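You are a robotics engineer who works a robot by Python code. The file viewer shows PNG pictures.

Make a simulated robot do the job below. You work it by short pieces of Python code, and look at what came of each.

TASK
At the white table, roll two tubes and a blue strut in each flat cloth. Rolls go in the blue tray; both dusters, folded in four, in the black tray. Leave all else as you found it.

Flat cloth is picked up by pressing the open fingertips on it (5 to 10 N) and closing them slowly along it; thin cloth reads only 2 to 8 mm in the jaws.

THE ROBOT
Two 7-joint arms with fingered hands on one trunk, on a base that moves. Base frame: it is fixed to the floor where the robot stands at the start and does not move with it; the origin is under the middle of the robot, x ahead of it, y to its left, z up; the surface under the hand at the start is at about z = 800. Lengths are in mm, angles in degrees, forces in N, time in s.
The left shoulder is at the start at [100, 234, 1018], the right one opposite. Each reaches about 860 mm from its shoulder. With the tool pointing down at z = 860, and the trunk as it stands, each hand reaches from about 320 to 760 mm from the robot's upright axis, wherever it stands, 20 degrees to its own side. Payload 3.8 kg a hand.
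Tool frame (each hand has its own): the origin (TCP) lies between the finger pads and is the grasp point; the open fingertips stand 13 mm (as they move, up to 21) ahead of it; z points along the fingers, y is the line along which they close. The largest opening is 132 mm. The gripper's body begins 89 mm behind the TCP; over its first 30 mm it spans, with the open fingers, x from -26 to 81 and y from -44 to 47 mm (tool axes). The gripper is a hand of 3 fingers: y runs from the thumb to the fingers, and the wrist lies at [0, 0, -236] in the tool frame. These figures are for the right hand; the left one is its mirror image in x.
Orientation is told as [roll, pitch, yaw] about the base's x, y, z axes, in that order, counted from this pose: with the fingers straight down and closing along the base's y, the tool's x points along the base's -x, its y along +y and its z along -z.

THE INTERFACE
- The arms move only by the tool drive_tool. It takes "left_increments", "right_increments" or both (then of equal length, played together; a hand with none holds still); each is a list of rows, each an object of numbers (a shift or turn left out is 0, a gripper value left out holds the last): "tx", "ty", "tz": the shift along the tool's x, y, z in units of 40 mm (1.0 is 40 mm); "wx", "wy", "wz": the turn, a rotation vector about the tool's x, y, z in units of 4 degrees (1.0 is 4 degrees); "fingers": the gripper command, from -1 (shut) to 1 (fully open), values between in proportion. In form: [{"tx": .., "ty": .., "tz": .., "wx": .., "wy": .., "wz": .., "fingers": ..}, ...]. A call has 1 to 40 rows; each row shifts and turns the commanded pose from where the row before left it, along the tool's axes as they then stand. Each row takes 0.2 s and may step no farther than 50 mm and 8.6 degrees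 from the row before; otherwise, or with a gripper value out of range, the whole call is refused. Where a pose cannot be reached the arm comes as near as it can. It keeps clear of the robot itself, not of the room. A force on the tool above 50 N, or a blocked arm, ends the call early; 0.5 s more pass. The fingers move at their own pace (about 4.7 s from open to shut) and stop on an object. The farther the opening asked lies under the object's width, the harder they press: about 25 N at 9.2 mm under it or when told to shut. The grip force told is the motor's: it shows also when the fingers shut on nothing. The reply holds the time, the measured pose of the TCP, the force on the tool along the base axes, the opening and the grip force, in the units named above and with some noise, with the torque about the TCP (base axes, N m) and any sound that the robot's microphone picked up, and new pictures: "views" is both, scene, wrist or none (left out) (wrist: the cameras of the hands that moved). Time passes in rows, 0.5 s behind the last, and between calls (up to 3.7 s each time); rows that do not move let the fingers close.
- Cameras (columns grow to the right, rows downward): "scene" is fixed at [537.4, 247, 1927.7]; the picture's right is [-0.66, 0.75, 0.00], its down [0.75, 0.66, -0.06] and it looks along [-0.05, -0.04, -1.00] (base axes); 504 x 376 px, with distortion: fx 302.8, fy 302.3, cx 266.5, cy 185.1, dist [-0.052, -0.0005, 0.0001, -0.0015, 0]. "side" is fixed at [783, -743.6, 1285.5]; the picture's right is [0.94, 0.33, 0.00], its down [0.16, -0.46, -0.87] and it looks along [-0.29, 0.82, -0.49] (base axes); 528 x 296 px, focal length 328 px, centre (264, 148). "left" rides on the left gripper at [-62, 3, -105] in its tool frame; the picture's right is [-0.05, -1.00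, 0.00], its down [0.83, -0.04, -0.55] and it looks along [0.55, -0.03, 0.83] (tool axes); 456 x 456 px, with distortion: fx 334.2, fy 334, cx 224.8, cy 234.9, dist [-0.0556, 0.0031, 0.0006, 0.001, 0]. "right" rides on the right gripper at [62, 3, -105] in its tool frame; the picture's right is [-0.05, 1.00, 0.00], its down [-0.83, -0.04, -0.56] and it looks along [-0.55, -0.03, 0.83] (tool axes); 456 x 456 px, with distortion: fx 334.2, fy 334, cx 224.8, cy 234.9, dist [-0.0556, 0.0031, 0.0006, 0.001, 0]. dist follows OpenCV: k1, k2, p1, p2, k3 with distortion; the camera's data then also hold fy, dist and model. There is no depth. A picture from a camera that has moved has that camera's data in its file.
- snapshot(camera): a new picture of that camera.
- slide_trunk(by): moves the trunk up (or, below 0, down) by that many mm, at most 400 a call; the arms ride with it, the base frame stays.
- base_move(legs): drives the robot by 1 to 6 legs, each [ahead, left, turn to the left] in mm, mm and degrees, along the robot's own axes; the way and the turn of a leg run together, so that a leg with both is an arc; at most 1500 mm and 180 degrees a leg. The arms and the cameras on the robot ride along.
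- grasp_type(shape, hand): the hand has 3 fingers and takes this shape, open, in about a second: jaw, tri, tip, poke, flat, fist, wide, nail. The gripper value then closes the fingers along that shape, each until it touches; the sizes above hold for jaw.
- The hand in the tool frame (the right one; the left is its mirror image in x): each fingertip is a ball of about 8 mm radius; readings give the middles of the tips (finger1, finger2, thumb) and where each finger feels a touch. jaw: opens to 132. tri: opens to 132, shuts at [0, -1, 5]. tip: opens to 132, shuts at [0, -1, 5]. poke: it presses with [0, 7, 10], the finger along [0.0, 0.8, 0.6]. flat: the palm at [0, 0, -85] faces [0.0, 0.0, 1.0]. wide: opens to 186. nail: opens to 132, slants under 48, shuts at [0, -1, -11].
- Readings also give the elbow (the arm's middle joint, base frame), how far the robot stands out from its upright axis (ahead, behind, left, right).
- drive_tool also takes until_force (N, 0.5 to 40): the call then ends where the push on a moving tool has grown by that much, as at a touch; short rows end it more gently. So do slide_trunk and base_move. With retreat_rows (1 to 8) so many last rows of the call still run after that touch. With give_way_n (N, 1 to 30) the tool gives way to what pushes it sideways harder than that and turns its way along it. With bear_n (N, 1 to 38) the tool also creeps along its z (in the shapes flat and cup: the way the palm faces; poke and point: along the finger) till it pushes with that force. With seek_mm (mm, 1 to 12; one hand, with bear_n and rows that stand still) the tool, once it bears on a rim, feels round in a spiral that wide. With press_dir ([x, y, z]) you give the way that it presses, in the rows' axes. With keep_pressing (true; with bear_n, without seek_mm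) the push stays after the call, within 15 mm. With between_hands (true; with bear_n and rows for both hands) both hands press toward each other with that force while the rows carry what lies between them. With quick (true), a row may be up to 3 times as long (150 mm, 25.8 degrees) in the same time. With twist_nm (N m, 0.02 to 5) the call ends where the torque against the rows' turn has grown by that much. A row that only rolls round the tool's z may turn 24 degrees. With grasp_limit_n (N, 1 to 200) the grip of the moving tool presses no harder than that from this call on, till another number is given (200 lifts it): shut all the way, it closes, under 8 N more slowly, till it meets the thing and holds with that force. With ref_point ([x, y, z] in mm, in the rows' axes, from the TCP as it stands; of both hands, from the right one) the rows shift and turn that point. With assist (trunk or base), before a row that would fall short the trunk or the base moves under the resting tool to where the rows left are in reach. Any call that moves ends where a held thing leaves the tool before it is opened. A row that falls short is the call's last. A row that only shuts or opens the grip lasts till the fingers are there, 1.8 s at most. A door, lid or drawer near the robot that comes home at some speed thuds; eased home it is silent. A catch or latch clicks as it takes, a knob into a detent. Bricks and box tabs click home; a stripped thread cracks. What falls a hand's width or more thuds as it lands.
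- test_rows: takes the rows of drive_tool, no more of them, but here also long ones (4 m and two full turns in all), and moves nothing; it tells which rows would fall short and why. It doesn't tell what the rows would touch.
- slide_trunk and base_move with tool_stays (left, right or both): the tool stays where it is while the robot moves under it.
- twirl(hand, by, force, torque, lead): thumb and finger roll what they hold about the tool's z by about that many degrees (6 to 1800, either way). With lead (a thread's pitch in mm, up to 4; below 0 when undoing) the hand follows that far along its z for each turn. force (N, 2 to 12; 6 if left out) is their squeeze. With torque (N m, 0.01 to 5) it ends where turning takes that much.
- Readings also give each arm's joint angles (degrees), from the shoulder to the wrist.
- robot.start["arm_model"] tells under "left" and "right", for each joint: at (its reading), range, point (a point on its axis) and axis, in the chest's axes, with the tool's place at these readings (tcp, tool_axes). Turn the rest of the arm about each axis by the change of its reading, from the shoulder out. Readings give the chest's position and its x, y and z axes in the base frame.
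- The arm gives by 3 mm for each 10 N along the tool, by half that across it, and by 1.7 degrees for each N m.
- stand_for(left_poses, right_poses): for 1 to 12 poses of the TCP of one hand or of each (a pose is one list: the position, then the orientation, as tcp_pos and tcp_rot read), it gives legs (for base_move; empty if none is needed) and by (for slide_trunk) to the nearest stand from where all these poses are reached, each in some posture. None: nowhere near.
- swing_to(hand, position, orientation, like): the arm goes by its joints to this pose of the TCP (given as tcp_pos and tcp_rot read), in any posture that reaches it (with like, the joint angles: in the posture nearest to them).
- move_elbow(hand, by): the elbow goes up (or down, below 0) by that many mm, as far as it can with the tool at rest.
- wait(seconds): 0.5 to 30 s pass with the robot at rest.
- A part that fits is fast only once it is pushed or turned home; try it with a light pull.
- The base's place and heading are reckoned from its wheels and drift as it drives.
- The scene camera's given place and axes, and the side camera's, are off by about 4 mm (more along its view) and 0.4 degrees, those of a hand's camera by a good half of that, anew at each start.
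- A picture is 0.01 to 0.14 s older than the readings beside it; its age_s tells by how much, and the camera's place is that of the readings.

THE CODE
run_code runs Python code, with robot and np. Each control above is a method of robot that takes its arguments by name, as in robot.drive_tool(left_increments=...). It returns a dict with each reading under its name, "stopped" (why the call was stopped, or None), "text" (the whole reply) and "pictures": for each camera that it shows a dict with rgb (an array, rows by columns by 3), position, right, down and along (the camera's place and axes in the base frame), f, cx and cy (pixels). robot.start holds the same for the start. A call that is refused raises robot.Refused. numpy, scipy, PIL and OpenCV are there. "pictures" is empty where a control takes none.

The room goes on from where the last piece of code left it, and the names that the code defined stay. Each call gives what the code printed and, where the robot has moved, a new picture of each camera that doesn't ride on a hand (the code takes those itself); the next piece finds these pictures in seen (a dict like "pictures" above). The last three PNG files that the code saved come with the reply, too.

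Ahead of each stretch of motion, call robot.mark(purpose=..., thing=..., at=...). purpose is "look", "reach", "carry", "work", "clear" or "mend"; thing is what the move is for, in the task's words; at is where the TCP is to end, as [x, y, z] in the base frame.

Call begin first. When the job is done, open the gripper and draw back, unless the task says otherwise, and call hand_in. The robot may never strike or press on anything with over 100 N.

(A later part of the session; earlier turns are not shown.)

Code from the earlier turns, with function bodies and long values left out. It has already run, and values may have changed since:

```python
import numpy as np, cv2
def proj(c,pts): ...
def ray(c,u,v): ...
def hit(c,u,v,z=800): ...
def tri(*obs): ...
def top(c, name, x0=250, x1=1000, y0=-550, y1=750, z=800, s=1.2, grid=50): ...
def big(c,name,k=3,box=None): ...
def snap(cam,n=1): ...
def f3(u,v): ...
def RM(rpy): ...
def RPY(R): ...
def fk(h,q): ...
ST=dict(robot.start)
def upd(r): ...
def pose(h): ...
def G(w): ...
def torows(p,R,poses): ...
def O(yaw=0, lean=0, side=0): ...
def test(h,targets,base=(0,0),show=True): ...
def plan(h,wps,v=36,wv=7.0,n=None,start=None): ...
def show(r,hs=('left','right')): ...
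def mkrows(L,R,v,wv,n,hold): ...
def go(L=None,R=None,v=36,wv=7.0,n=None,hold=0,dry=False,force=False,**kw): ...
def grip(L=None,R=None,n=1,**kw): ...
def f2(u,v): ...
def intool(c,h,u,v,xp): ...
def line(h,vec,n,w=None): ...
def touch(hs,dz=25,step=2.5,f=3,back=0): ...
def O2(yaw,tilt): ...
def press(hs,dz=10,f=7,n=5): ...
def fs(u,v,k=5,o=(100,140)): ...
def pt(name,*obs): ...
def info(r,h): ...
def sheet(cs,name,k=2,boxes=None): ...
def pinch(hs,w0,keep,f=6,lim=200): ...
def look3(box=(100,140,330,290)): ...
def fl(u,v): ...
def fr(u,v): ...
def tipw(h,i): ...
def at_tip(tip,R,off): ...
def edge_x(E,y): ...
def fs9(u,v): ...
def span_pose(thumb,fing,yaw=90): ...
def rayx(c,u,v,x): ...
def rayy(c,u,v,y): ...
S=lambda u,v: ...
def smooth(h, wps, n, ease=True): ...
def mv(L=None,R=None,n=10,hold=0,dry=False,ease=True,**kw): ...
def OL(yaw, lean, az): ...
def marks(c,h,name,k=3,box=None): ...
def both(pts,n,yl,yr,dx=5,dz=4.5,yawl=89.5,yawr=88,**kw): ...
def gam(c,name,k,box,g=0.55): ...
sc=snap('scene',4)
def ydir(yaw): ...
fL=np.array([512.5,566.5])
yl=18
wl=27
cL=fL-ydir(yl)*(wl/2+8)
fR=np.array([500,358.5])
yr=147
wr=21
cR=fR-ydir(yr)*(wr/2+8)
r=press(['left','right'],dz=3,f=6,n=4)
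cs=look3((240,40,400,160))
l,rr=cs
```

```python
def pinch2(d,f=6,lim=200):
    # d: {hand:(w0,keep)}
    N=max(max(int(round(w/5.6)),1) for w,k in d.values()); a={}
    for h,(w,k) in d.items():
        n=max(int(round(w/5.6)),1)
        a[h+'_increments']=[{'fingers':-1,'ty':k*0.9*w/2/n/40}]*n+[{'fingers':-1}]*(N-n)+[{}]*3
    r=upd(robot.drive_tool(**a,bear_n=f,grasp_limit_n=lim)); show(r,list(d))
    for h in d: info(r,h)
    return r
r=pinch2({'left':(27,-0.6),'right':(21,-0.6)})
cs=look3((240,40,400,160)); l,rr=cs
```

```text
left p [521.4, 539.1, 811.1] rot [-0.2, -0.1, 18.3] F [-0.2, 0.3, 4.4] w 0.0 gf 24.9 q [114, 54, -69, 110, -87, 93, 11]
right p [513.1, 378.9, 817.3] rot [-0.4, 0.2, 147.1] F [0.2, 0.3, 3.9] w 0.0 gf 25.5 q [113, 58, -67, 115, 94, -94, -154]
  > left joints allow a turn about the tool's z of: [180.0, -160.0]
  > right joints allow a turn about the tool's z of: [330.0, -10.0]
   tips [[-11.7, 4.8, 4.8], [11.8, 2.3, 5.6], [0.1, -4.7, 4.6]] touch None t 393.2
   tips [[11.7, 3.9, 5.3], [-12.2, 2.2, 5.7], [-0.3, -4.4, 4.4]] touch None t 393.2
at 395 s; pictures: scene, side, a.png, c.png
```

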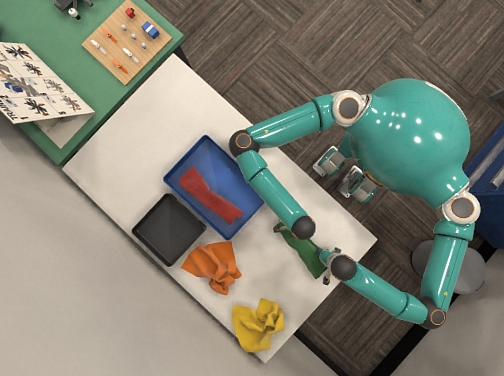

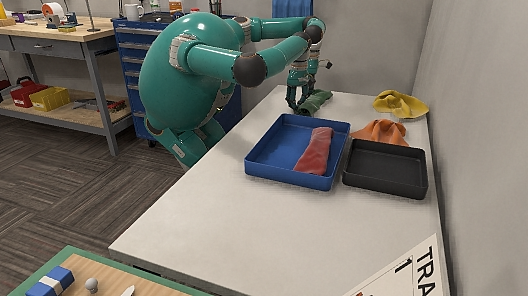

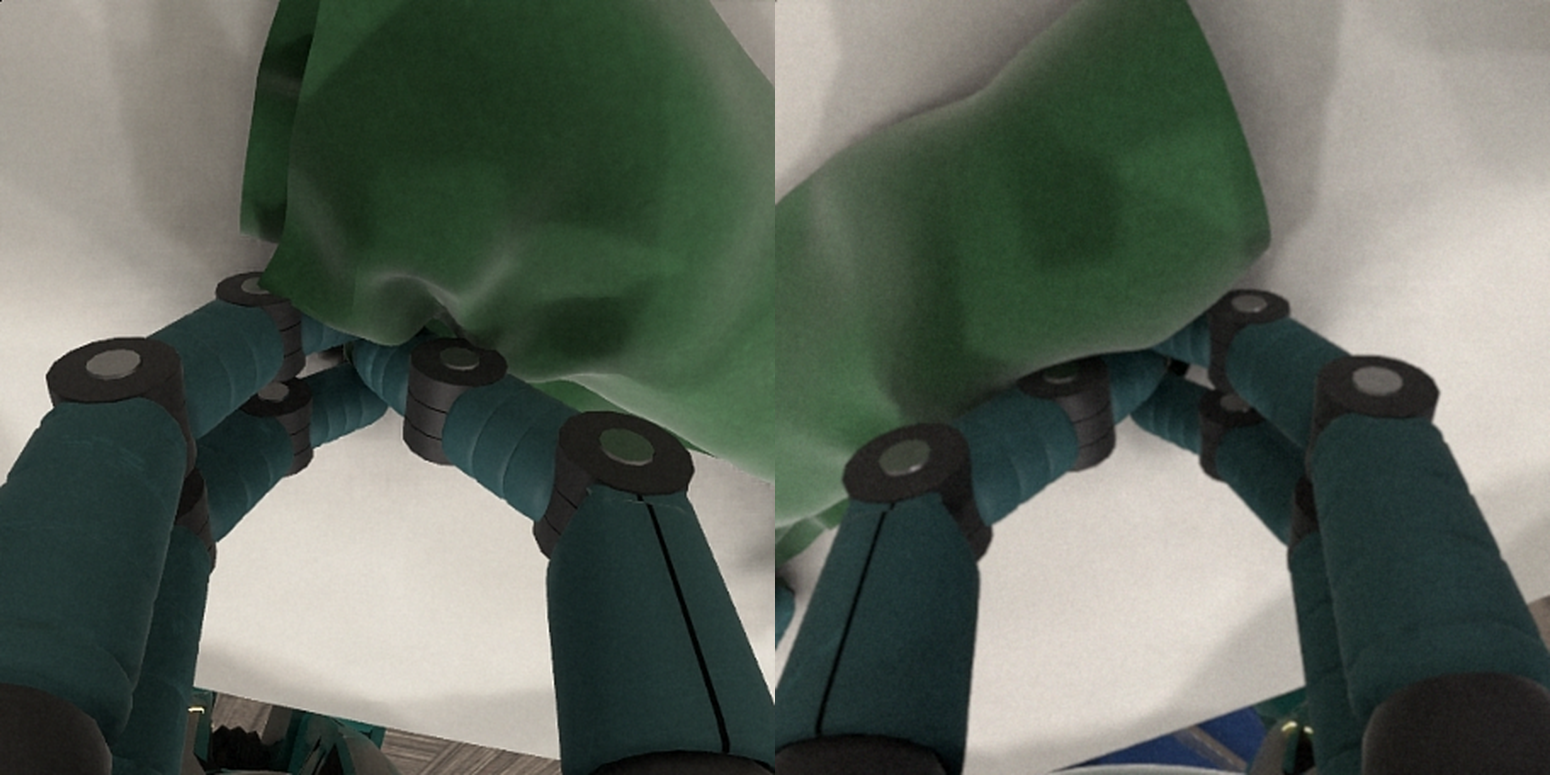

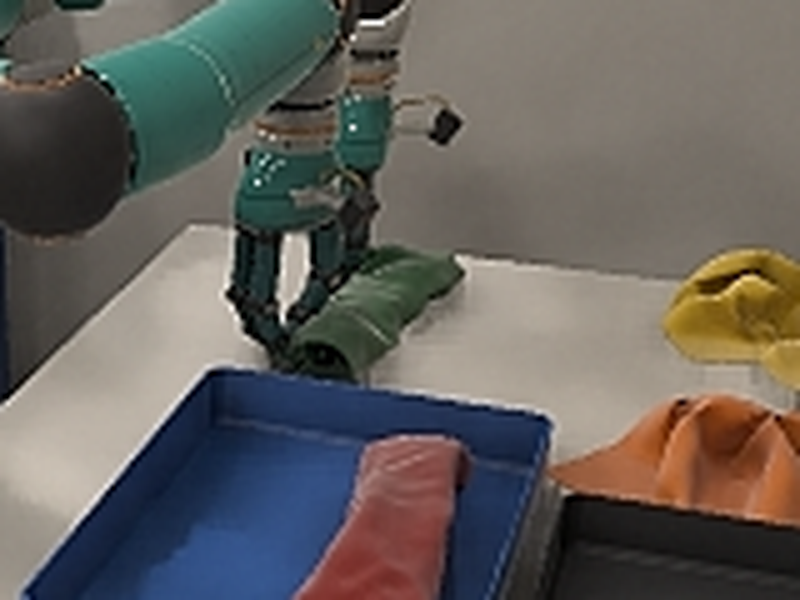

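```python
mv(L=[([512,540,828],O(22)),([505,545,852],O(35)),([520,550,885],O(50))],
   R=[([505,379,834],O(143)),([500,375,858],O(133)),([512,370,890],O(120))],n=10)
info(ST,'left'); info(ST,'right')
cs=look3((240,40,400,160)); l,rr=cs
s=snap('side',4); gam(s,'c.png',14,(262,60,342,125),0.7)
```

```text
left p [520.4, 549.2, 883.1] rot [0.5, 0.1, 50.0] F [-0.1, -1.4, -0.4] w 0.0 gf 24.7 q [121, 56, -66, 108, -78, 99, 41]
right p [512.5, 370.1, 888.1] rot [0.3, -0.1, 120.0] F [0.1, 0.8, -0.4] w 0.0 gf 24.7 q [119, 60, -63, 112, 102, -100, -129]
  > left joints allow a turn about the tool's z of: [210.0, -130.0]
  > right joints allow a turn about the tool's z of: [310.0, -40.0]
   tips [[-11.7, 4.8, 4.8], [11.7, 1.0, 4.7], [1.0, -2.8, 3.8]] touch [[-12.3, 7.5, 5.8], [11.5, 6.7, 6.7], [-0.6, -6.3, 4.8]] t 397.3
   tips [[11.7, 3.9, 5.3], [-12.2, 2.2, 5.7], [-0.3, -4.4, 4.4]] touch [None, None, [-5.2, -57.8, 13.3]] t 397.3
at 398 s; pictures: scene, side, a.png, c.png
```

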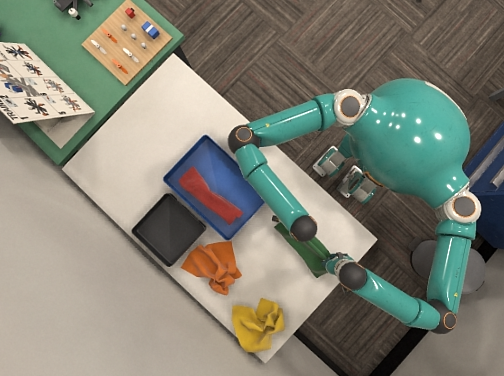

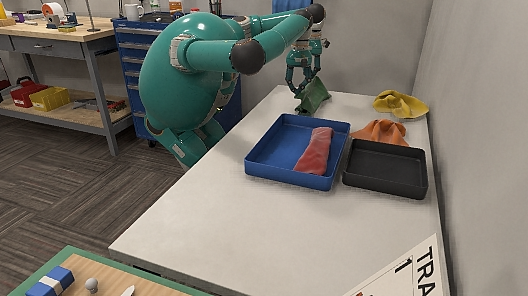

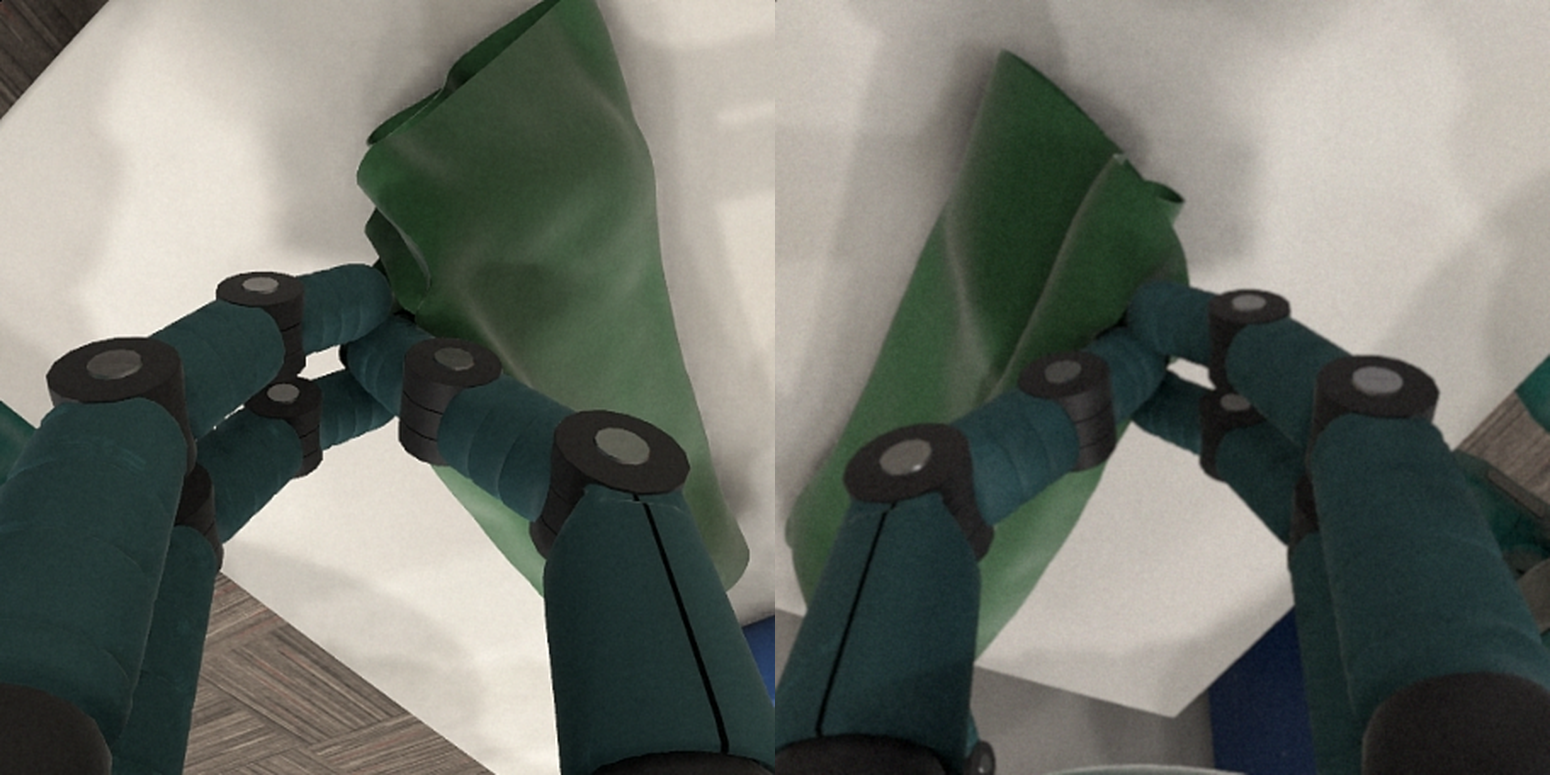

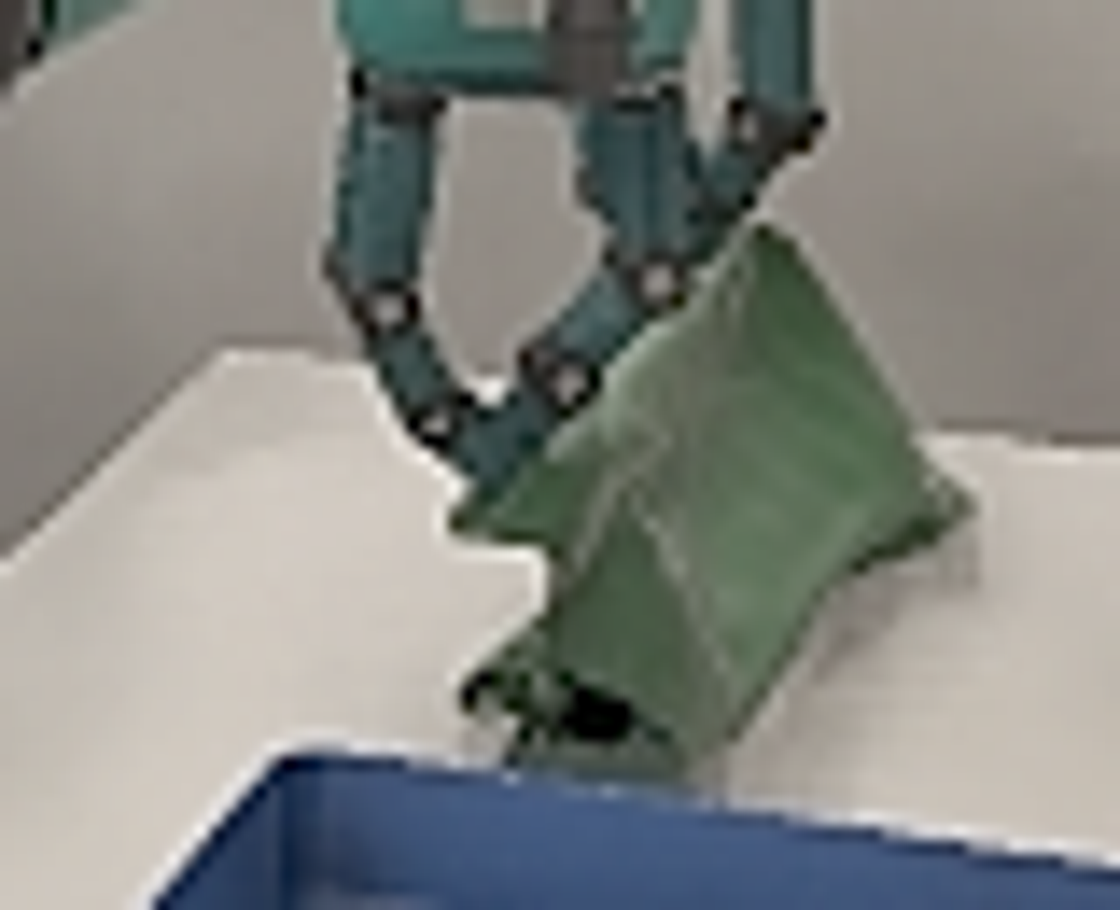

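```python
mv(L=[([560,546,915],O(62)),([615,544,922],O(74)),([665,544,898],O(80))],
   R=[([553,373,920],O(110)),([607,373,927],O(101)),([657,373,903],O(96))],n=12)
cs=look3((240,40,400,160)); l,rr=cs
sc=snap('scene',4); top(sc,'b.png',440,760,280,660,z=812,s=3,grid=20)
s=snap('side',4); gam(s,'c.png',12,(272,60,362,125),0.7)
```

```text
left p [665.3, 544.6, 898.6] rot [-0.6, 0.1, 79.8] F [0.0, -0.7, -0.3] w 0.0 gf 24.7 q [126, 44, -70, 69, -85, 100, 44]
right p [656.6, 373.2, 902.3] rot [-0.2, 0.2, 96.2] F [-0.4, 0.7, -0.5] w 0.0 gf 25.2 q [125, 48, -69, 74, 96, -101, -131]
  > left joints allow a turn about the tool's z of: [210.0, -130.0]
  > right joints allow a turn about the tool's z of: [300.0, -40.0]
at 405 s; pictures: scene, side, a.png, b.png, c.png
```

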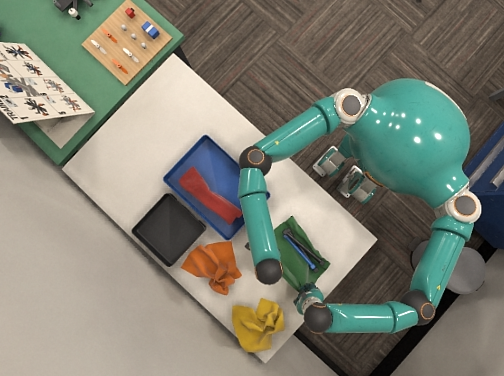

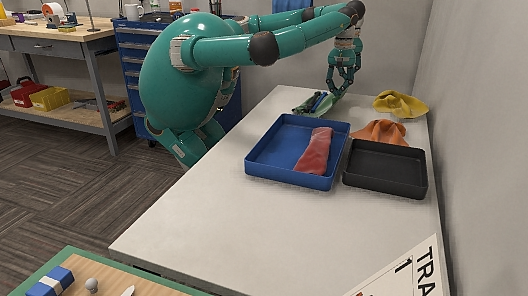

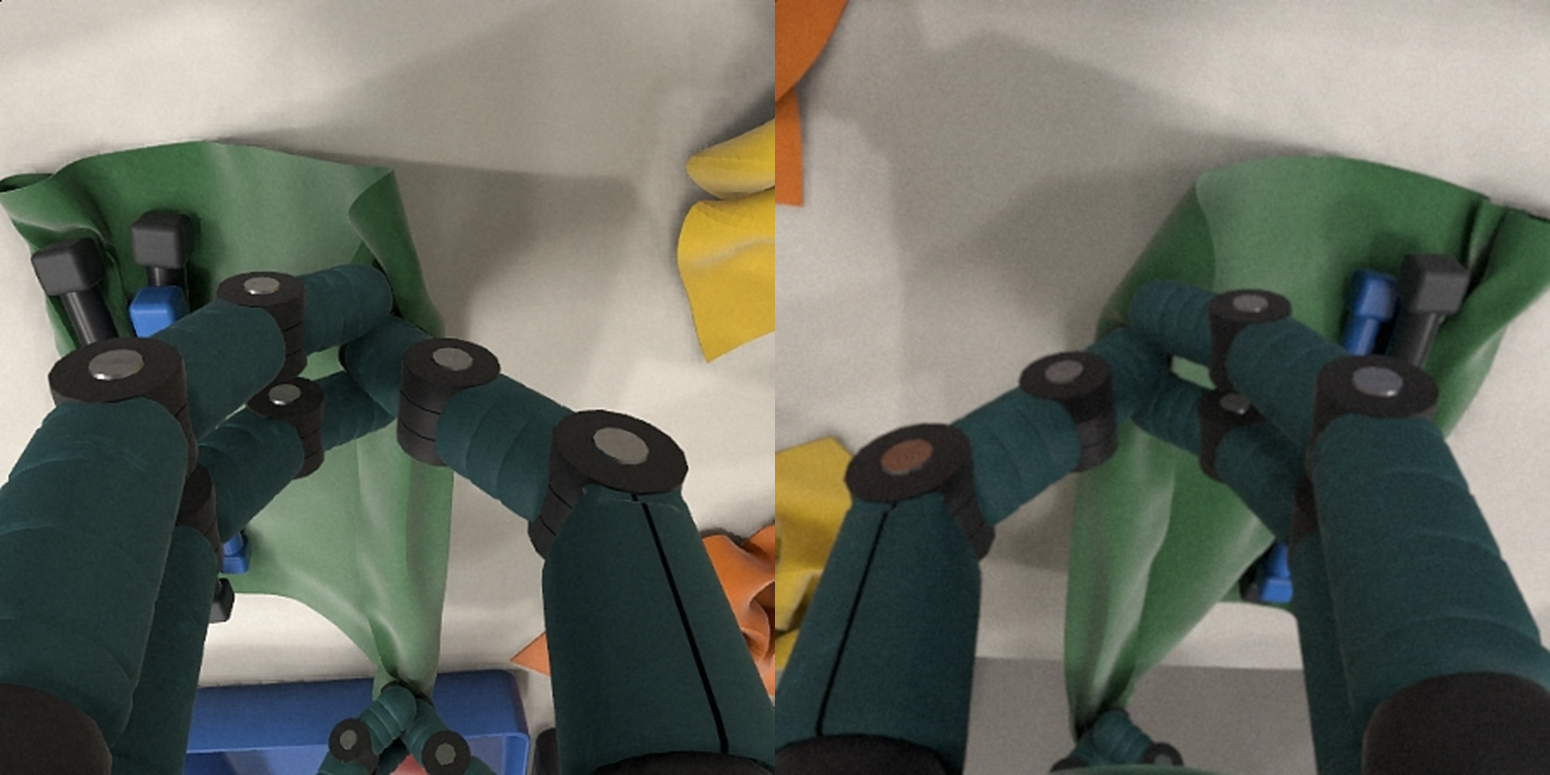

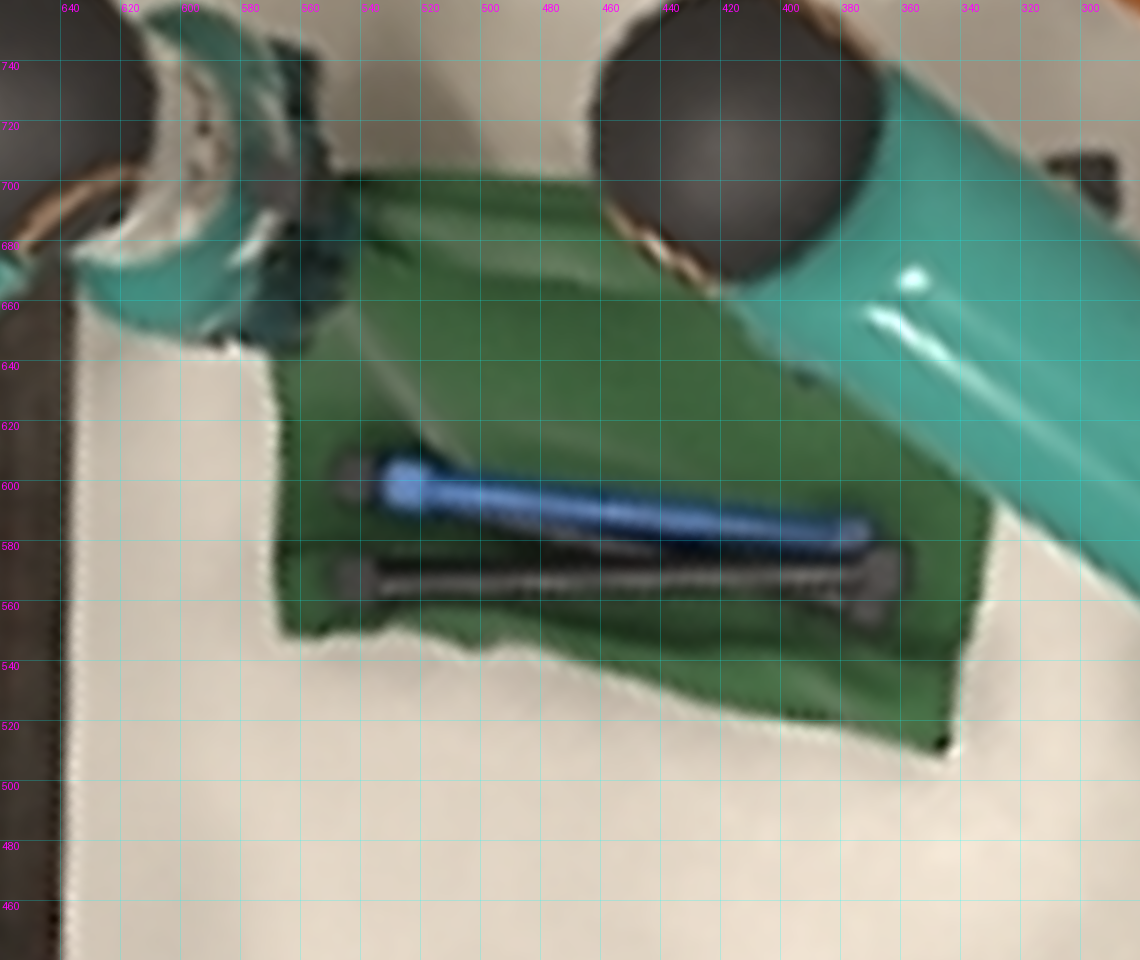

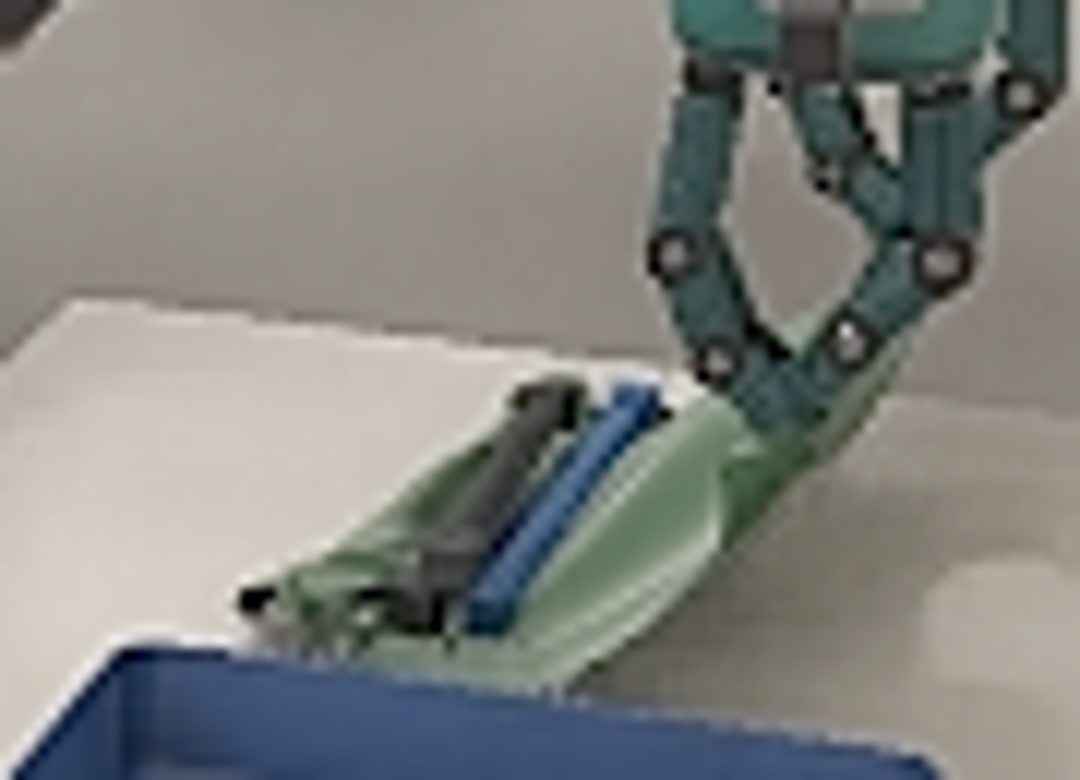

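```python
mv(L=[([695,544,866],O(80)),([716,544,820],O(78))],
   R=[([687,373,870],O(98)),([708,373,826],O(100))],n=7)
pl,Rl=pose('left'); pr,Rr=pose('right')
seq=[([0,0,0],10),([1,2,0],17),([2,4,1],24),([2,6,6],30),([0,8,18],31),([-8,8,32],31)]
r=upd(robot.drive_tool(left_increments=torows(pl,Rl,[(pl+d,Rl,w) for d,w in seq]),right_increments=torows(pr,Rr,[(pr+np.array(d)*[1,-1,1],Rr,w) for d,w in seq]))); show(r,['left','right'])
robot.mark(purpose="mend",thing="green cloth: inner flap",at=[520,560,850])
mv(L=[([640,565,872],O(84)),([520,590,862],O(88))],R=[([630,360,876],O(92)),([505,345,868],O(84))],n=9)
cs=look3((240,40,400,160)); l,rr=cs
sc=snap('scene',4); top(sc,'b.png',440,780,280,660,z=805,s=3,grid=20)
s=snap('side',4); gam(s,'c.png',12,(272,60,372,125),0.7)
```

```text
left p [714.6, 544.1, 819.9] rot [0.3, -0.1, 78.3] F [-0.4, -0.8, 0.1] w 0.0 gf 24.3 q [121, 35, -73, 51, -89, 94, 31]
right p [708.0, 372.7, 825.9] rot [0.0, 0.0, 99.5] F [-0.4, 0.5, -0.4] w 0.0 gf 24.6 q [120, 41, -71, 59, 90, -95, -145]
  > left joints allow a turn about the tool's z of: [200.0, -140.0]
  > right joints allow a turn about the tool's z of: [310.0, -20.0]
left p [707.4, 551.8, 851.7] rot [0.3, -0.1, 77.9] F [-0.5, -0.2, -0.3] w 29.2 gf 0.1 q [123, 38, -72, 55, -88, 97, 32]
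right p [700.4, 364.5, 857.7] rot [0.0, 0.0, 100.0] F [-0.3, 0.0, -0.8] w 30.2 gf 0.2 q [122, 44, -71, 62, 92, -97, -144]
  > left joints allow a turn about the tool's z of: [200.0, -140.0]
  > right joints allow a turn about the tool's z of: [310.0, -20.0]
left p [519.9, 589.7, 862.4] rot [0.0, 0.1, 88.2] F [0.1, 0.1, 0.1] w 29.4 gf 0.1 q [119, 64, -69, 113, -79, 94, 75]
right p [504.2, 345.9, 869.6] rot [0.3, 0.1, 83.8] F [-0.1, -0.2, -0.5] w 30.4 gf 0.0 q [118, 65, -66, 117, 102, -96, -94]
  > left joints allow a turn about the tool's z of: [250.0, -100.0]
  > right joints allow a turn about the tool's z of: [270.0, -80.0]
at 415 s; pictures: scene, side, a.png, b.png, c.png
```

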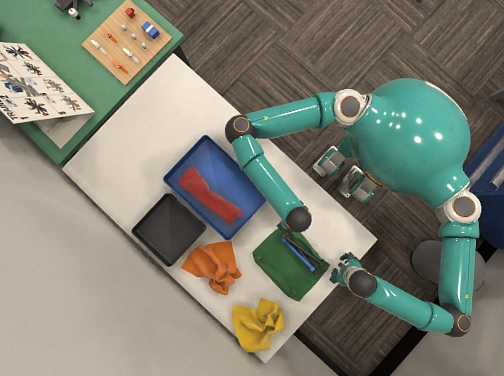

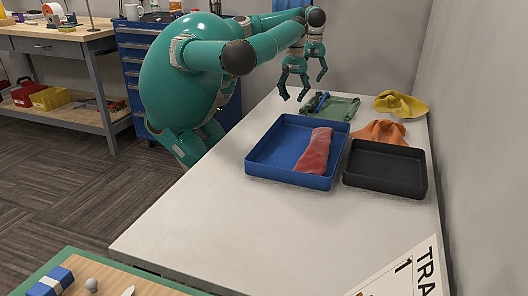

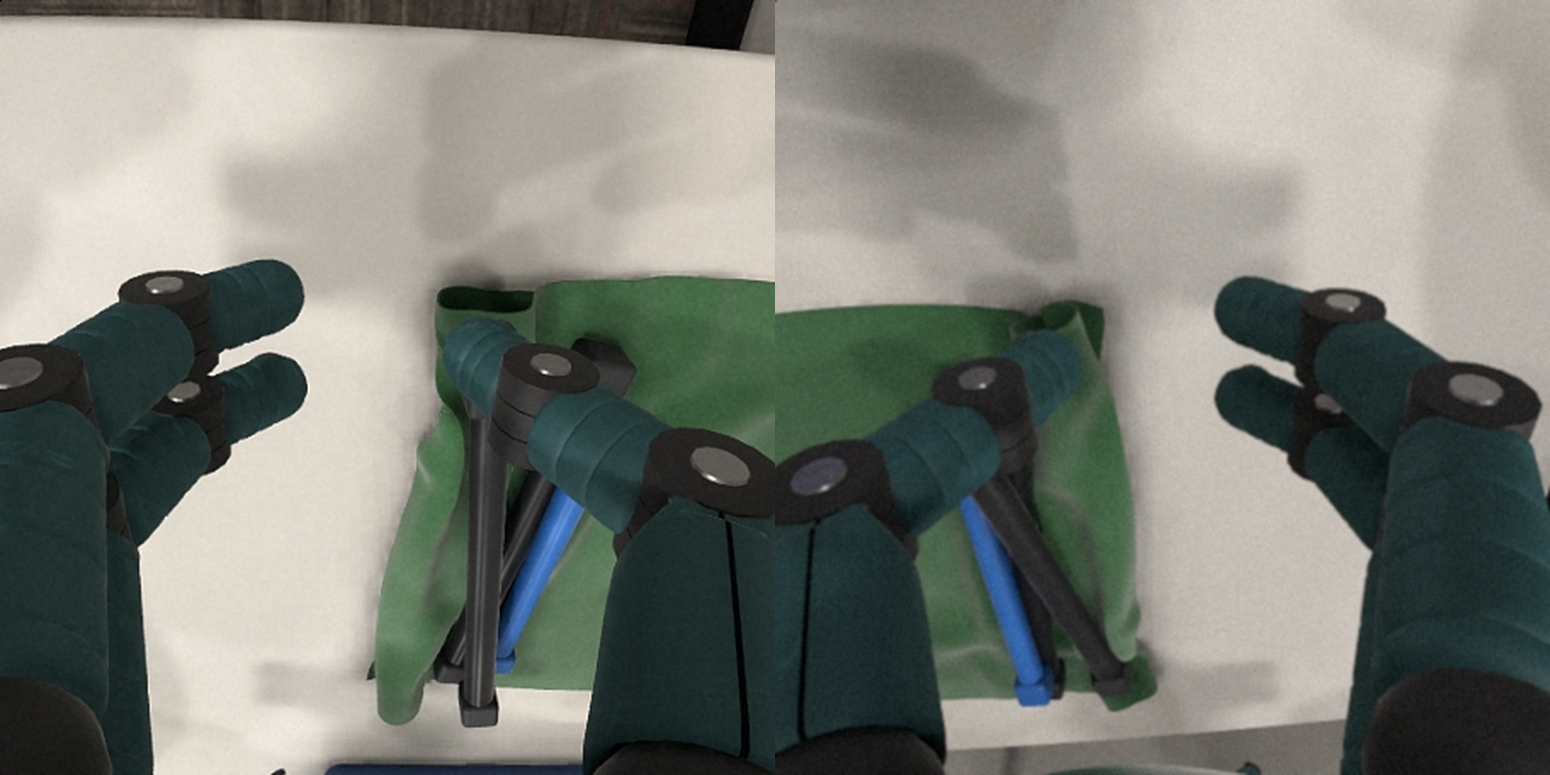

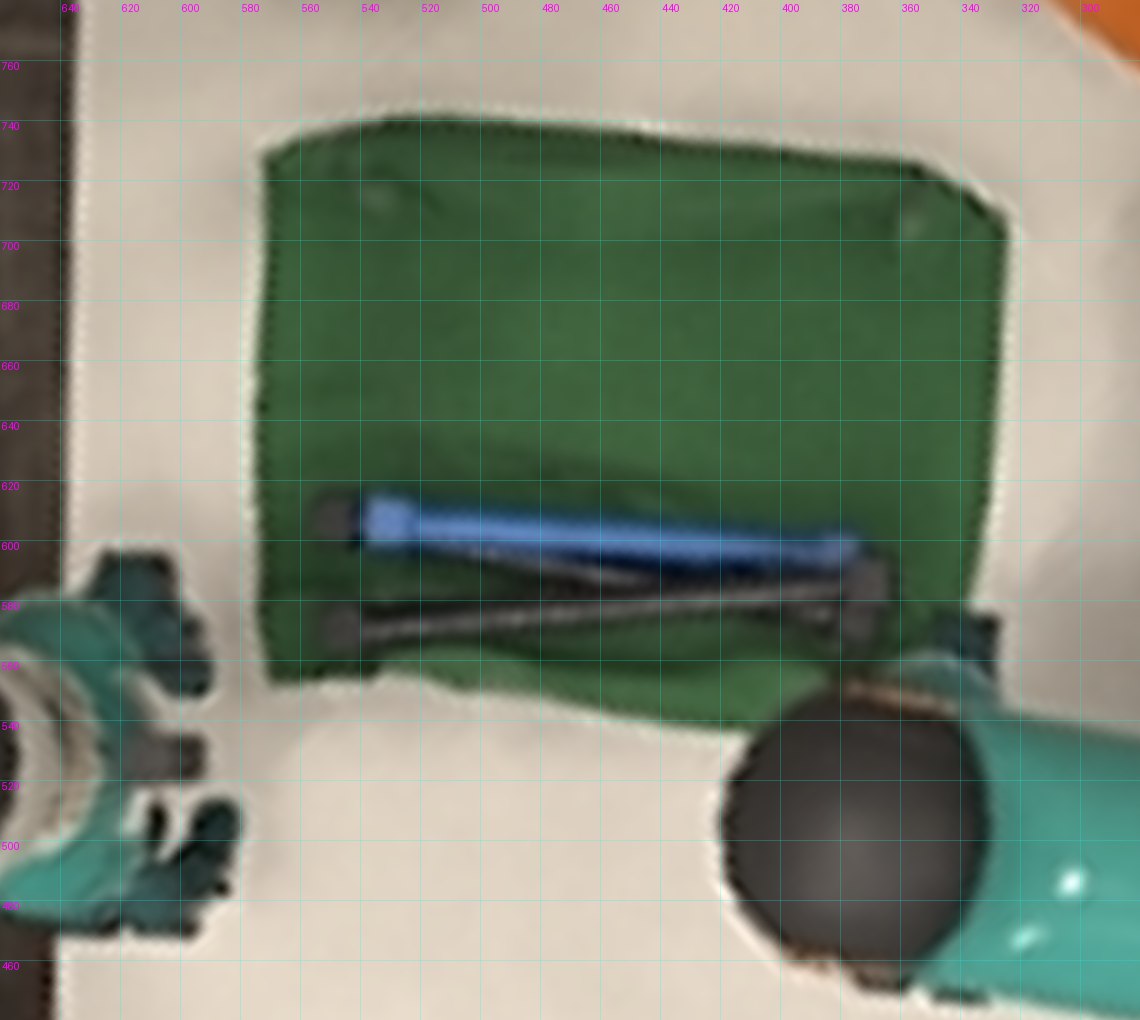

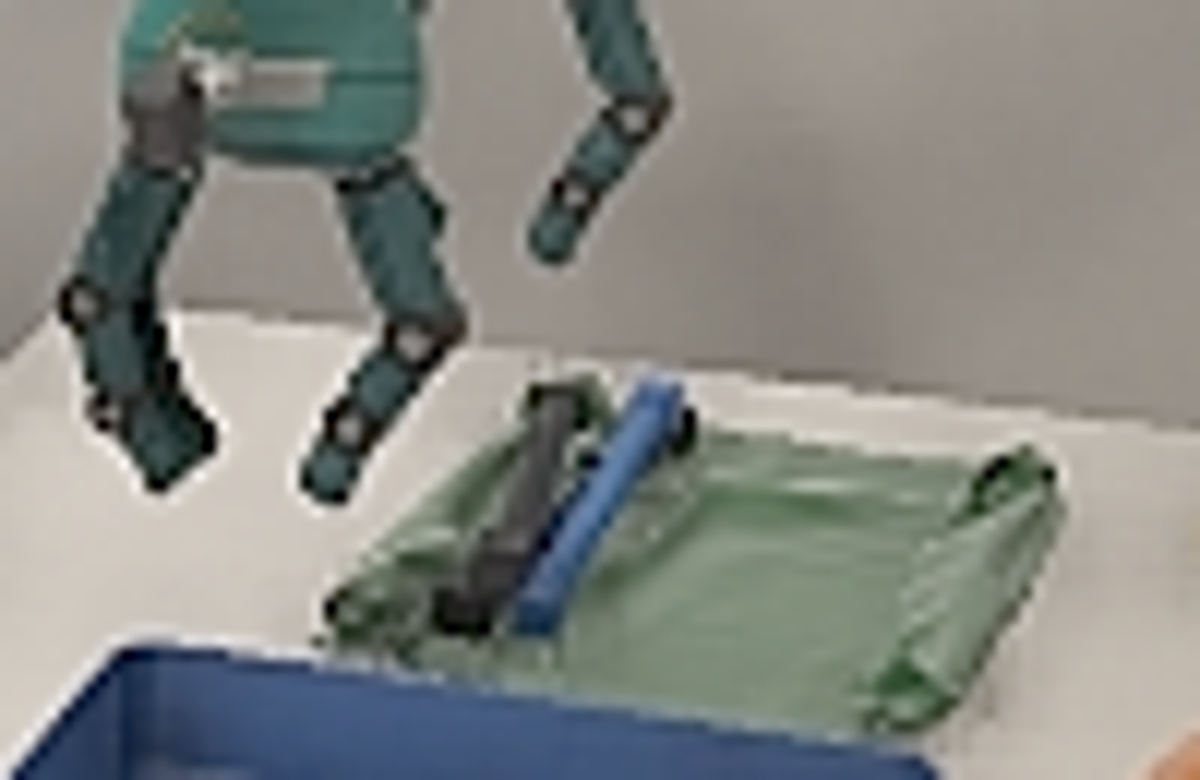

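```python
l0=l
robot.mark(purpose="mend",thing="tube lying across the heap",at=[560,490,824])
mv(L=[([556,505,860],O(96),24)],n=5)
cs=look3((240,40,400,160)); l,rr=cs
big(l,'b.png',3)
pt('A-y cap',(l0,*fl(479,714)),(l,*fl(380,600)))
```

```text
left p [556.3, 504.7, 860.1] rot [0.1, 0.1, 96.1] F [-0.2, -0.1, 0.0] w 24.6 gf 0.2 q [123, 48, -71, 97, -82, 95, 84]
  > left joints allow a turn about the tool's z of: [250.0, -90.0]
A-y cap [570.5 392.3 834.2] [2.7 2.7]
at 417 s; pictures: scene, side, a.png, c.png, b.png
```

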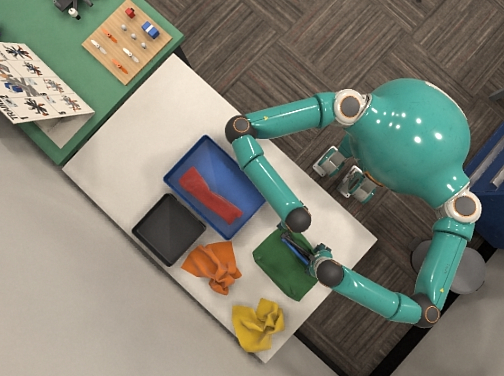

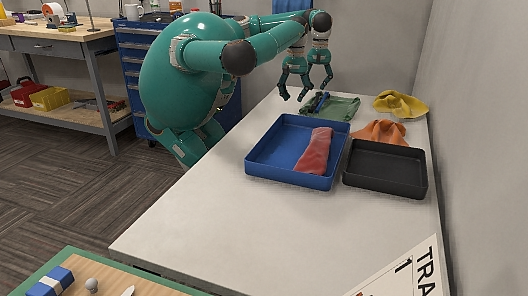

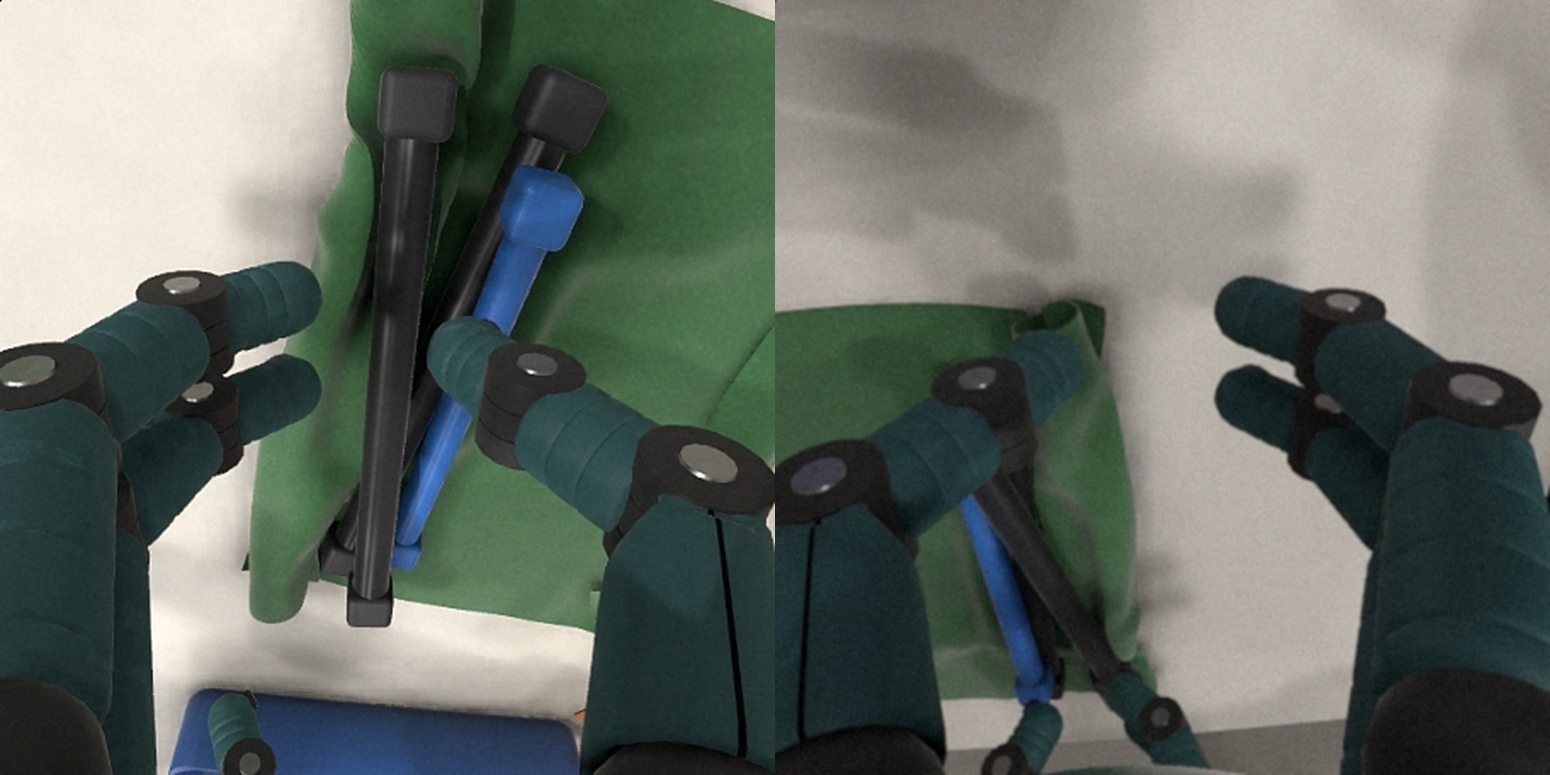

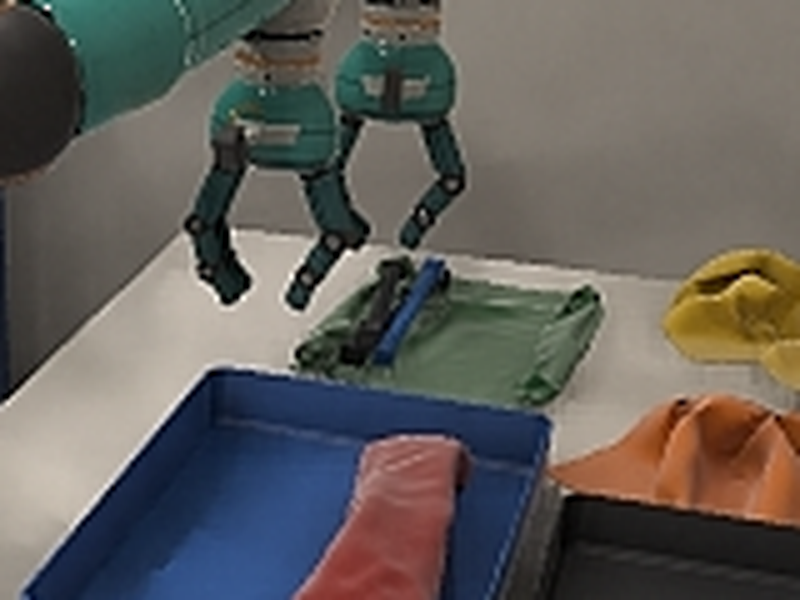

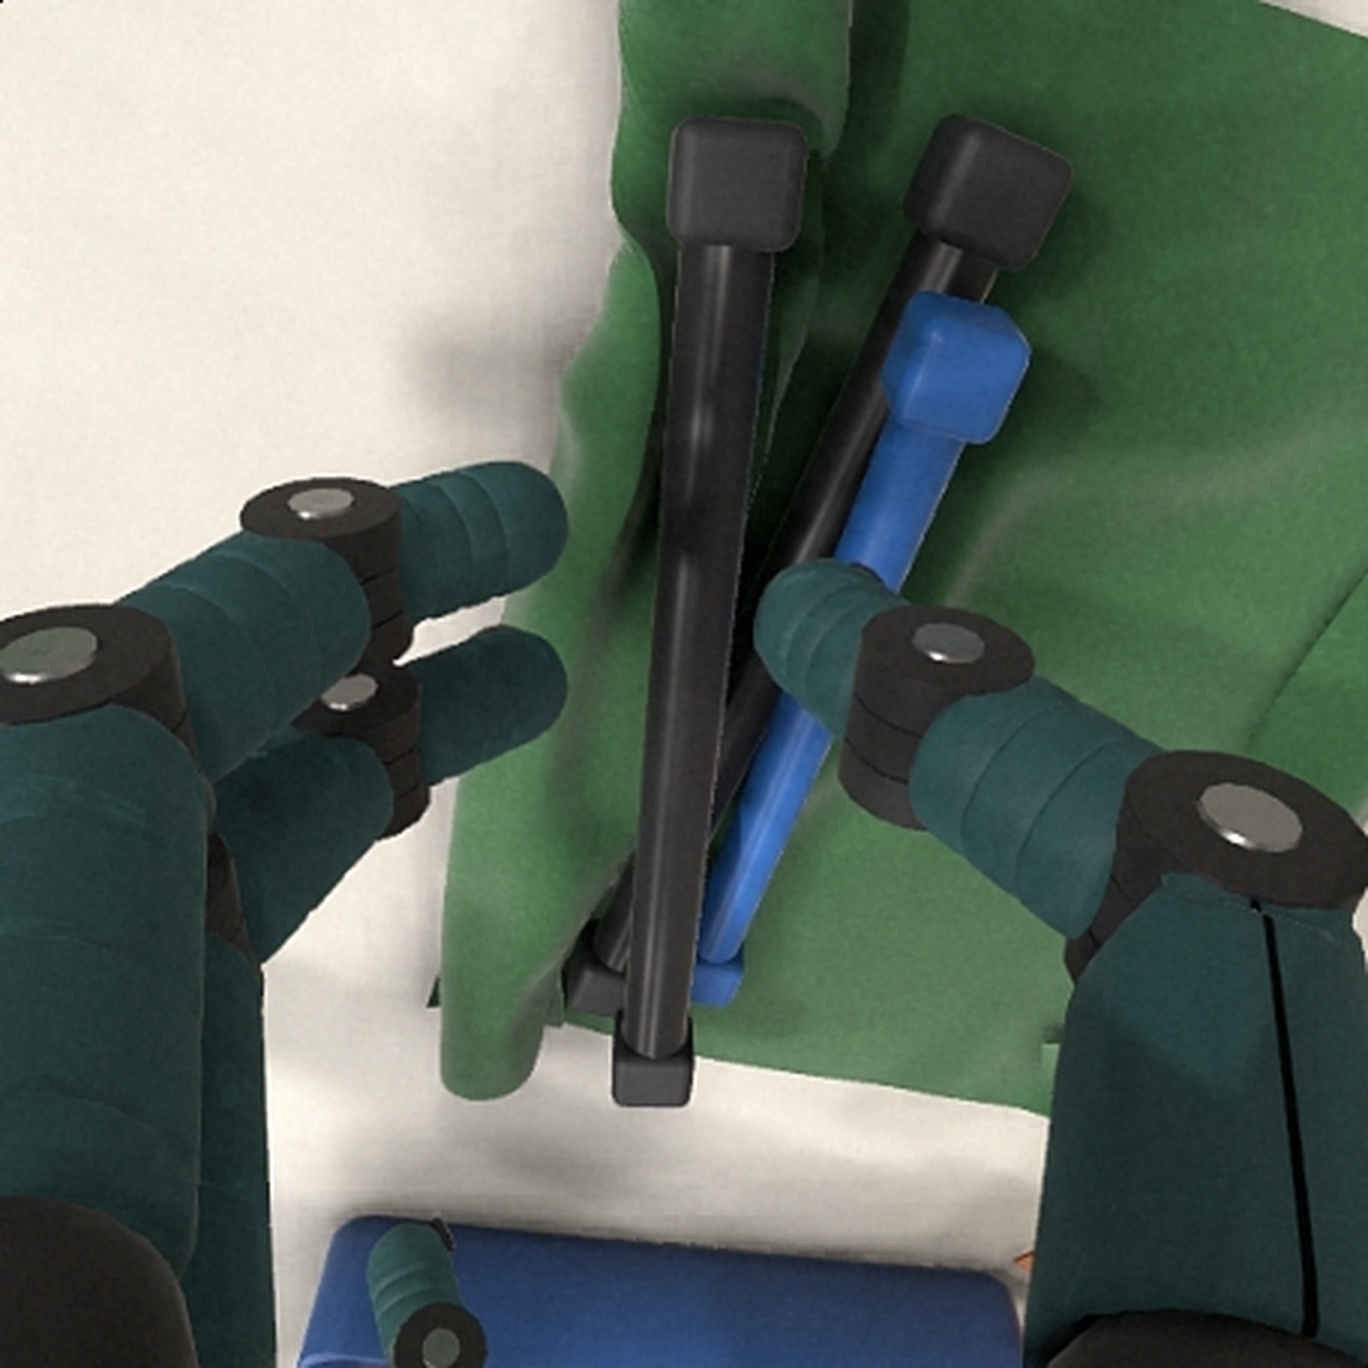

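```python
def rodpt(c,u1,u2,v,d,k=3):
    a=ray(c,(u1+.5)/k-.5,(v+.5)/k-.5); b=ray(c,(u2+.5)/k-.5,(v+.5)/k-.5)
    ang=np.arccos(a@b); m=(a+b)/np.linalg.norm(a+b); return c['position']+m*(d/2/np.sin(ang/2))
for (u1,u2,v) in [(677,772,270),(664,750,480),(652,731,680),(638,708,860),(624,688,1030)]:
    print(rodpt(l,u1,u2,v,13.5).round(1))
pt('A-y cap top',(l0,*fl(479,716)),(l,*fl(369,613)))
pt('strut-y cap',(l0,*fl(505,665)),(l,*fl(407,558)))
pt('B-y cap',(l0,*fl(448,675)),(l,*fl(336,561)))
pt('corner',(l0,*fl(368,680)),(l,*fl(243,570)))
print(hit(l,738/3,188/3,824).round(),hit(l,1000/3,200/3,815).round(),hit(l,965/3,385/3,829).round())
```

```text
[557.8 540.9 812.2]
[560.6 510.  813.8]
[563.7 476.3 819.3]
[566.9 435.7 820.3]
[569.8 394.  827.6]
A-y cap top [571.2 375.  827.1] [0.3 0.3]
strut-y cap [585.1 387.2 807.8] [0. 0.]
B-y cap [556.2 386.6 812.7] [0. 0.]
corner [516.8 357.  798.8] [0.2 0.2]
[557. 553. 824.] [593. 556. 815.] [591. 535. 829.]
at 417 s; pictures: none, as the robot has not moved
```

```python
top(l,'a.png',490,620,340,590,z=812,s=5,grid=10); top(rr,'b.png',490,620,330,580,z=817,s=5,grid=10); top(l0,'c.png',490,620,340,590,z=812,s=5,grid=10)
pt('ridge end top',(l0,*fl(397,724)),(l,*fl(277,623)))
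```

```text
ridge end top [533.7 342.3 814.4] [1.5 1.5]
at 417 s; pictures: a.png, b.png, c.png
```

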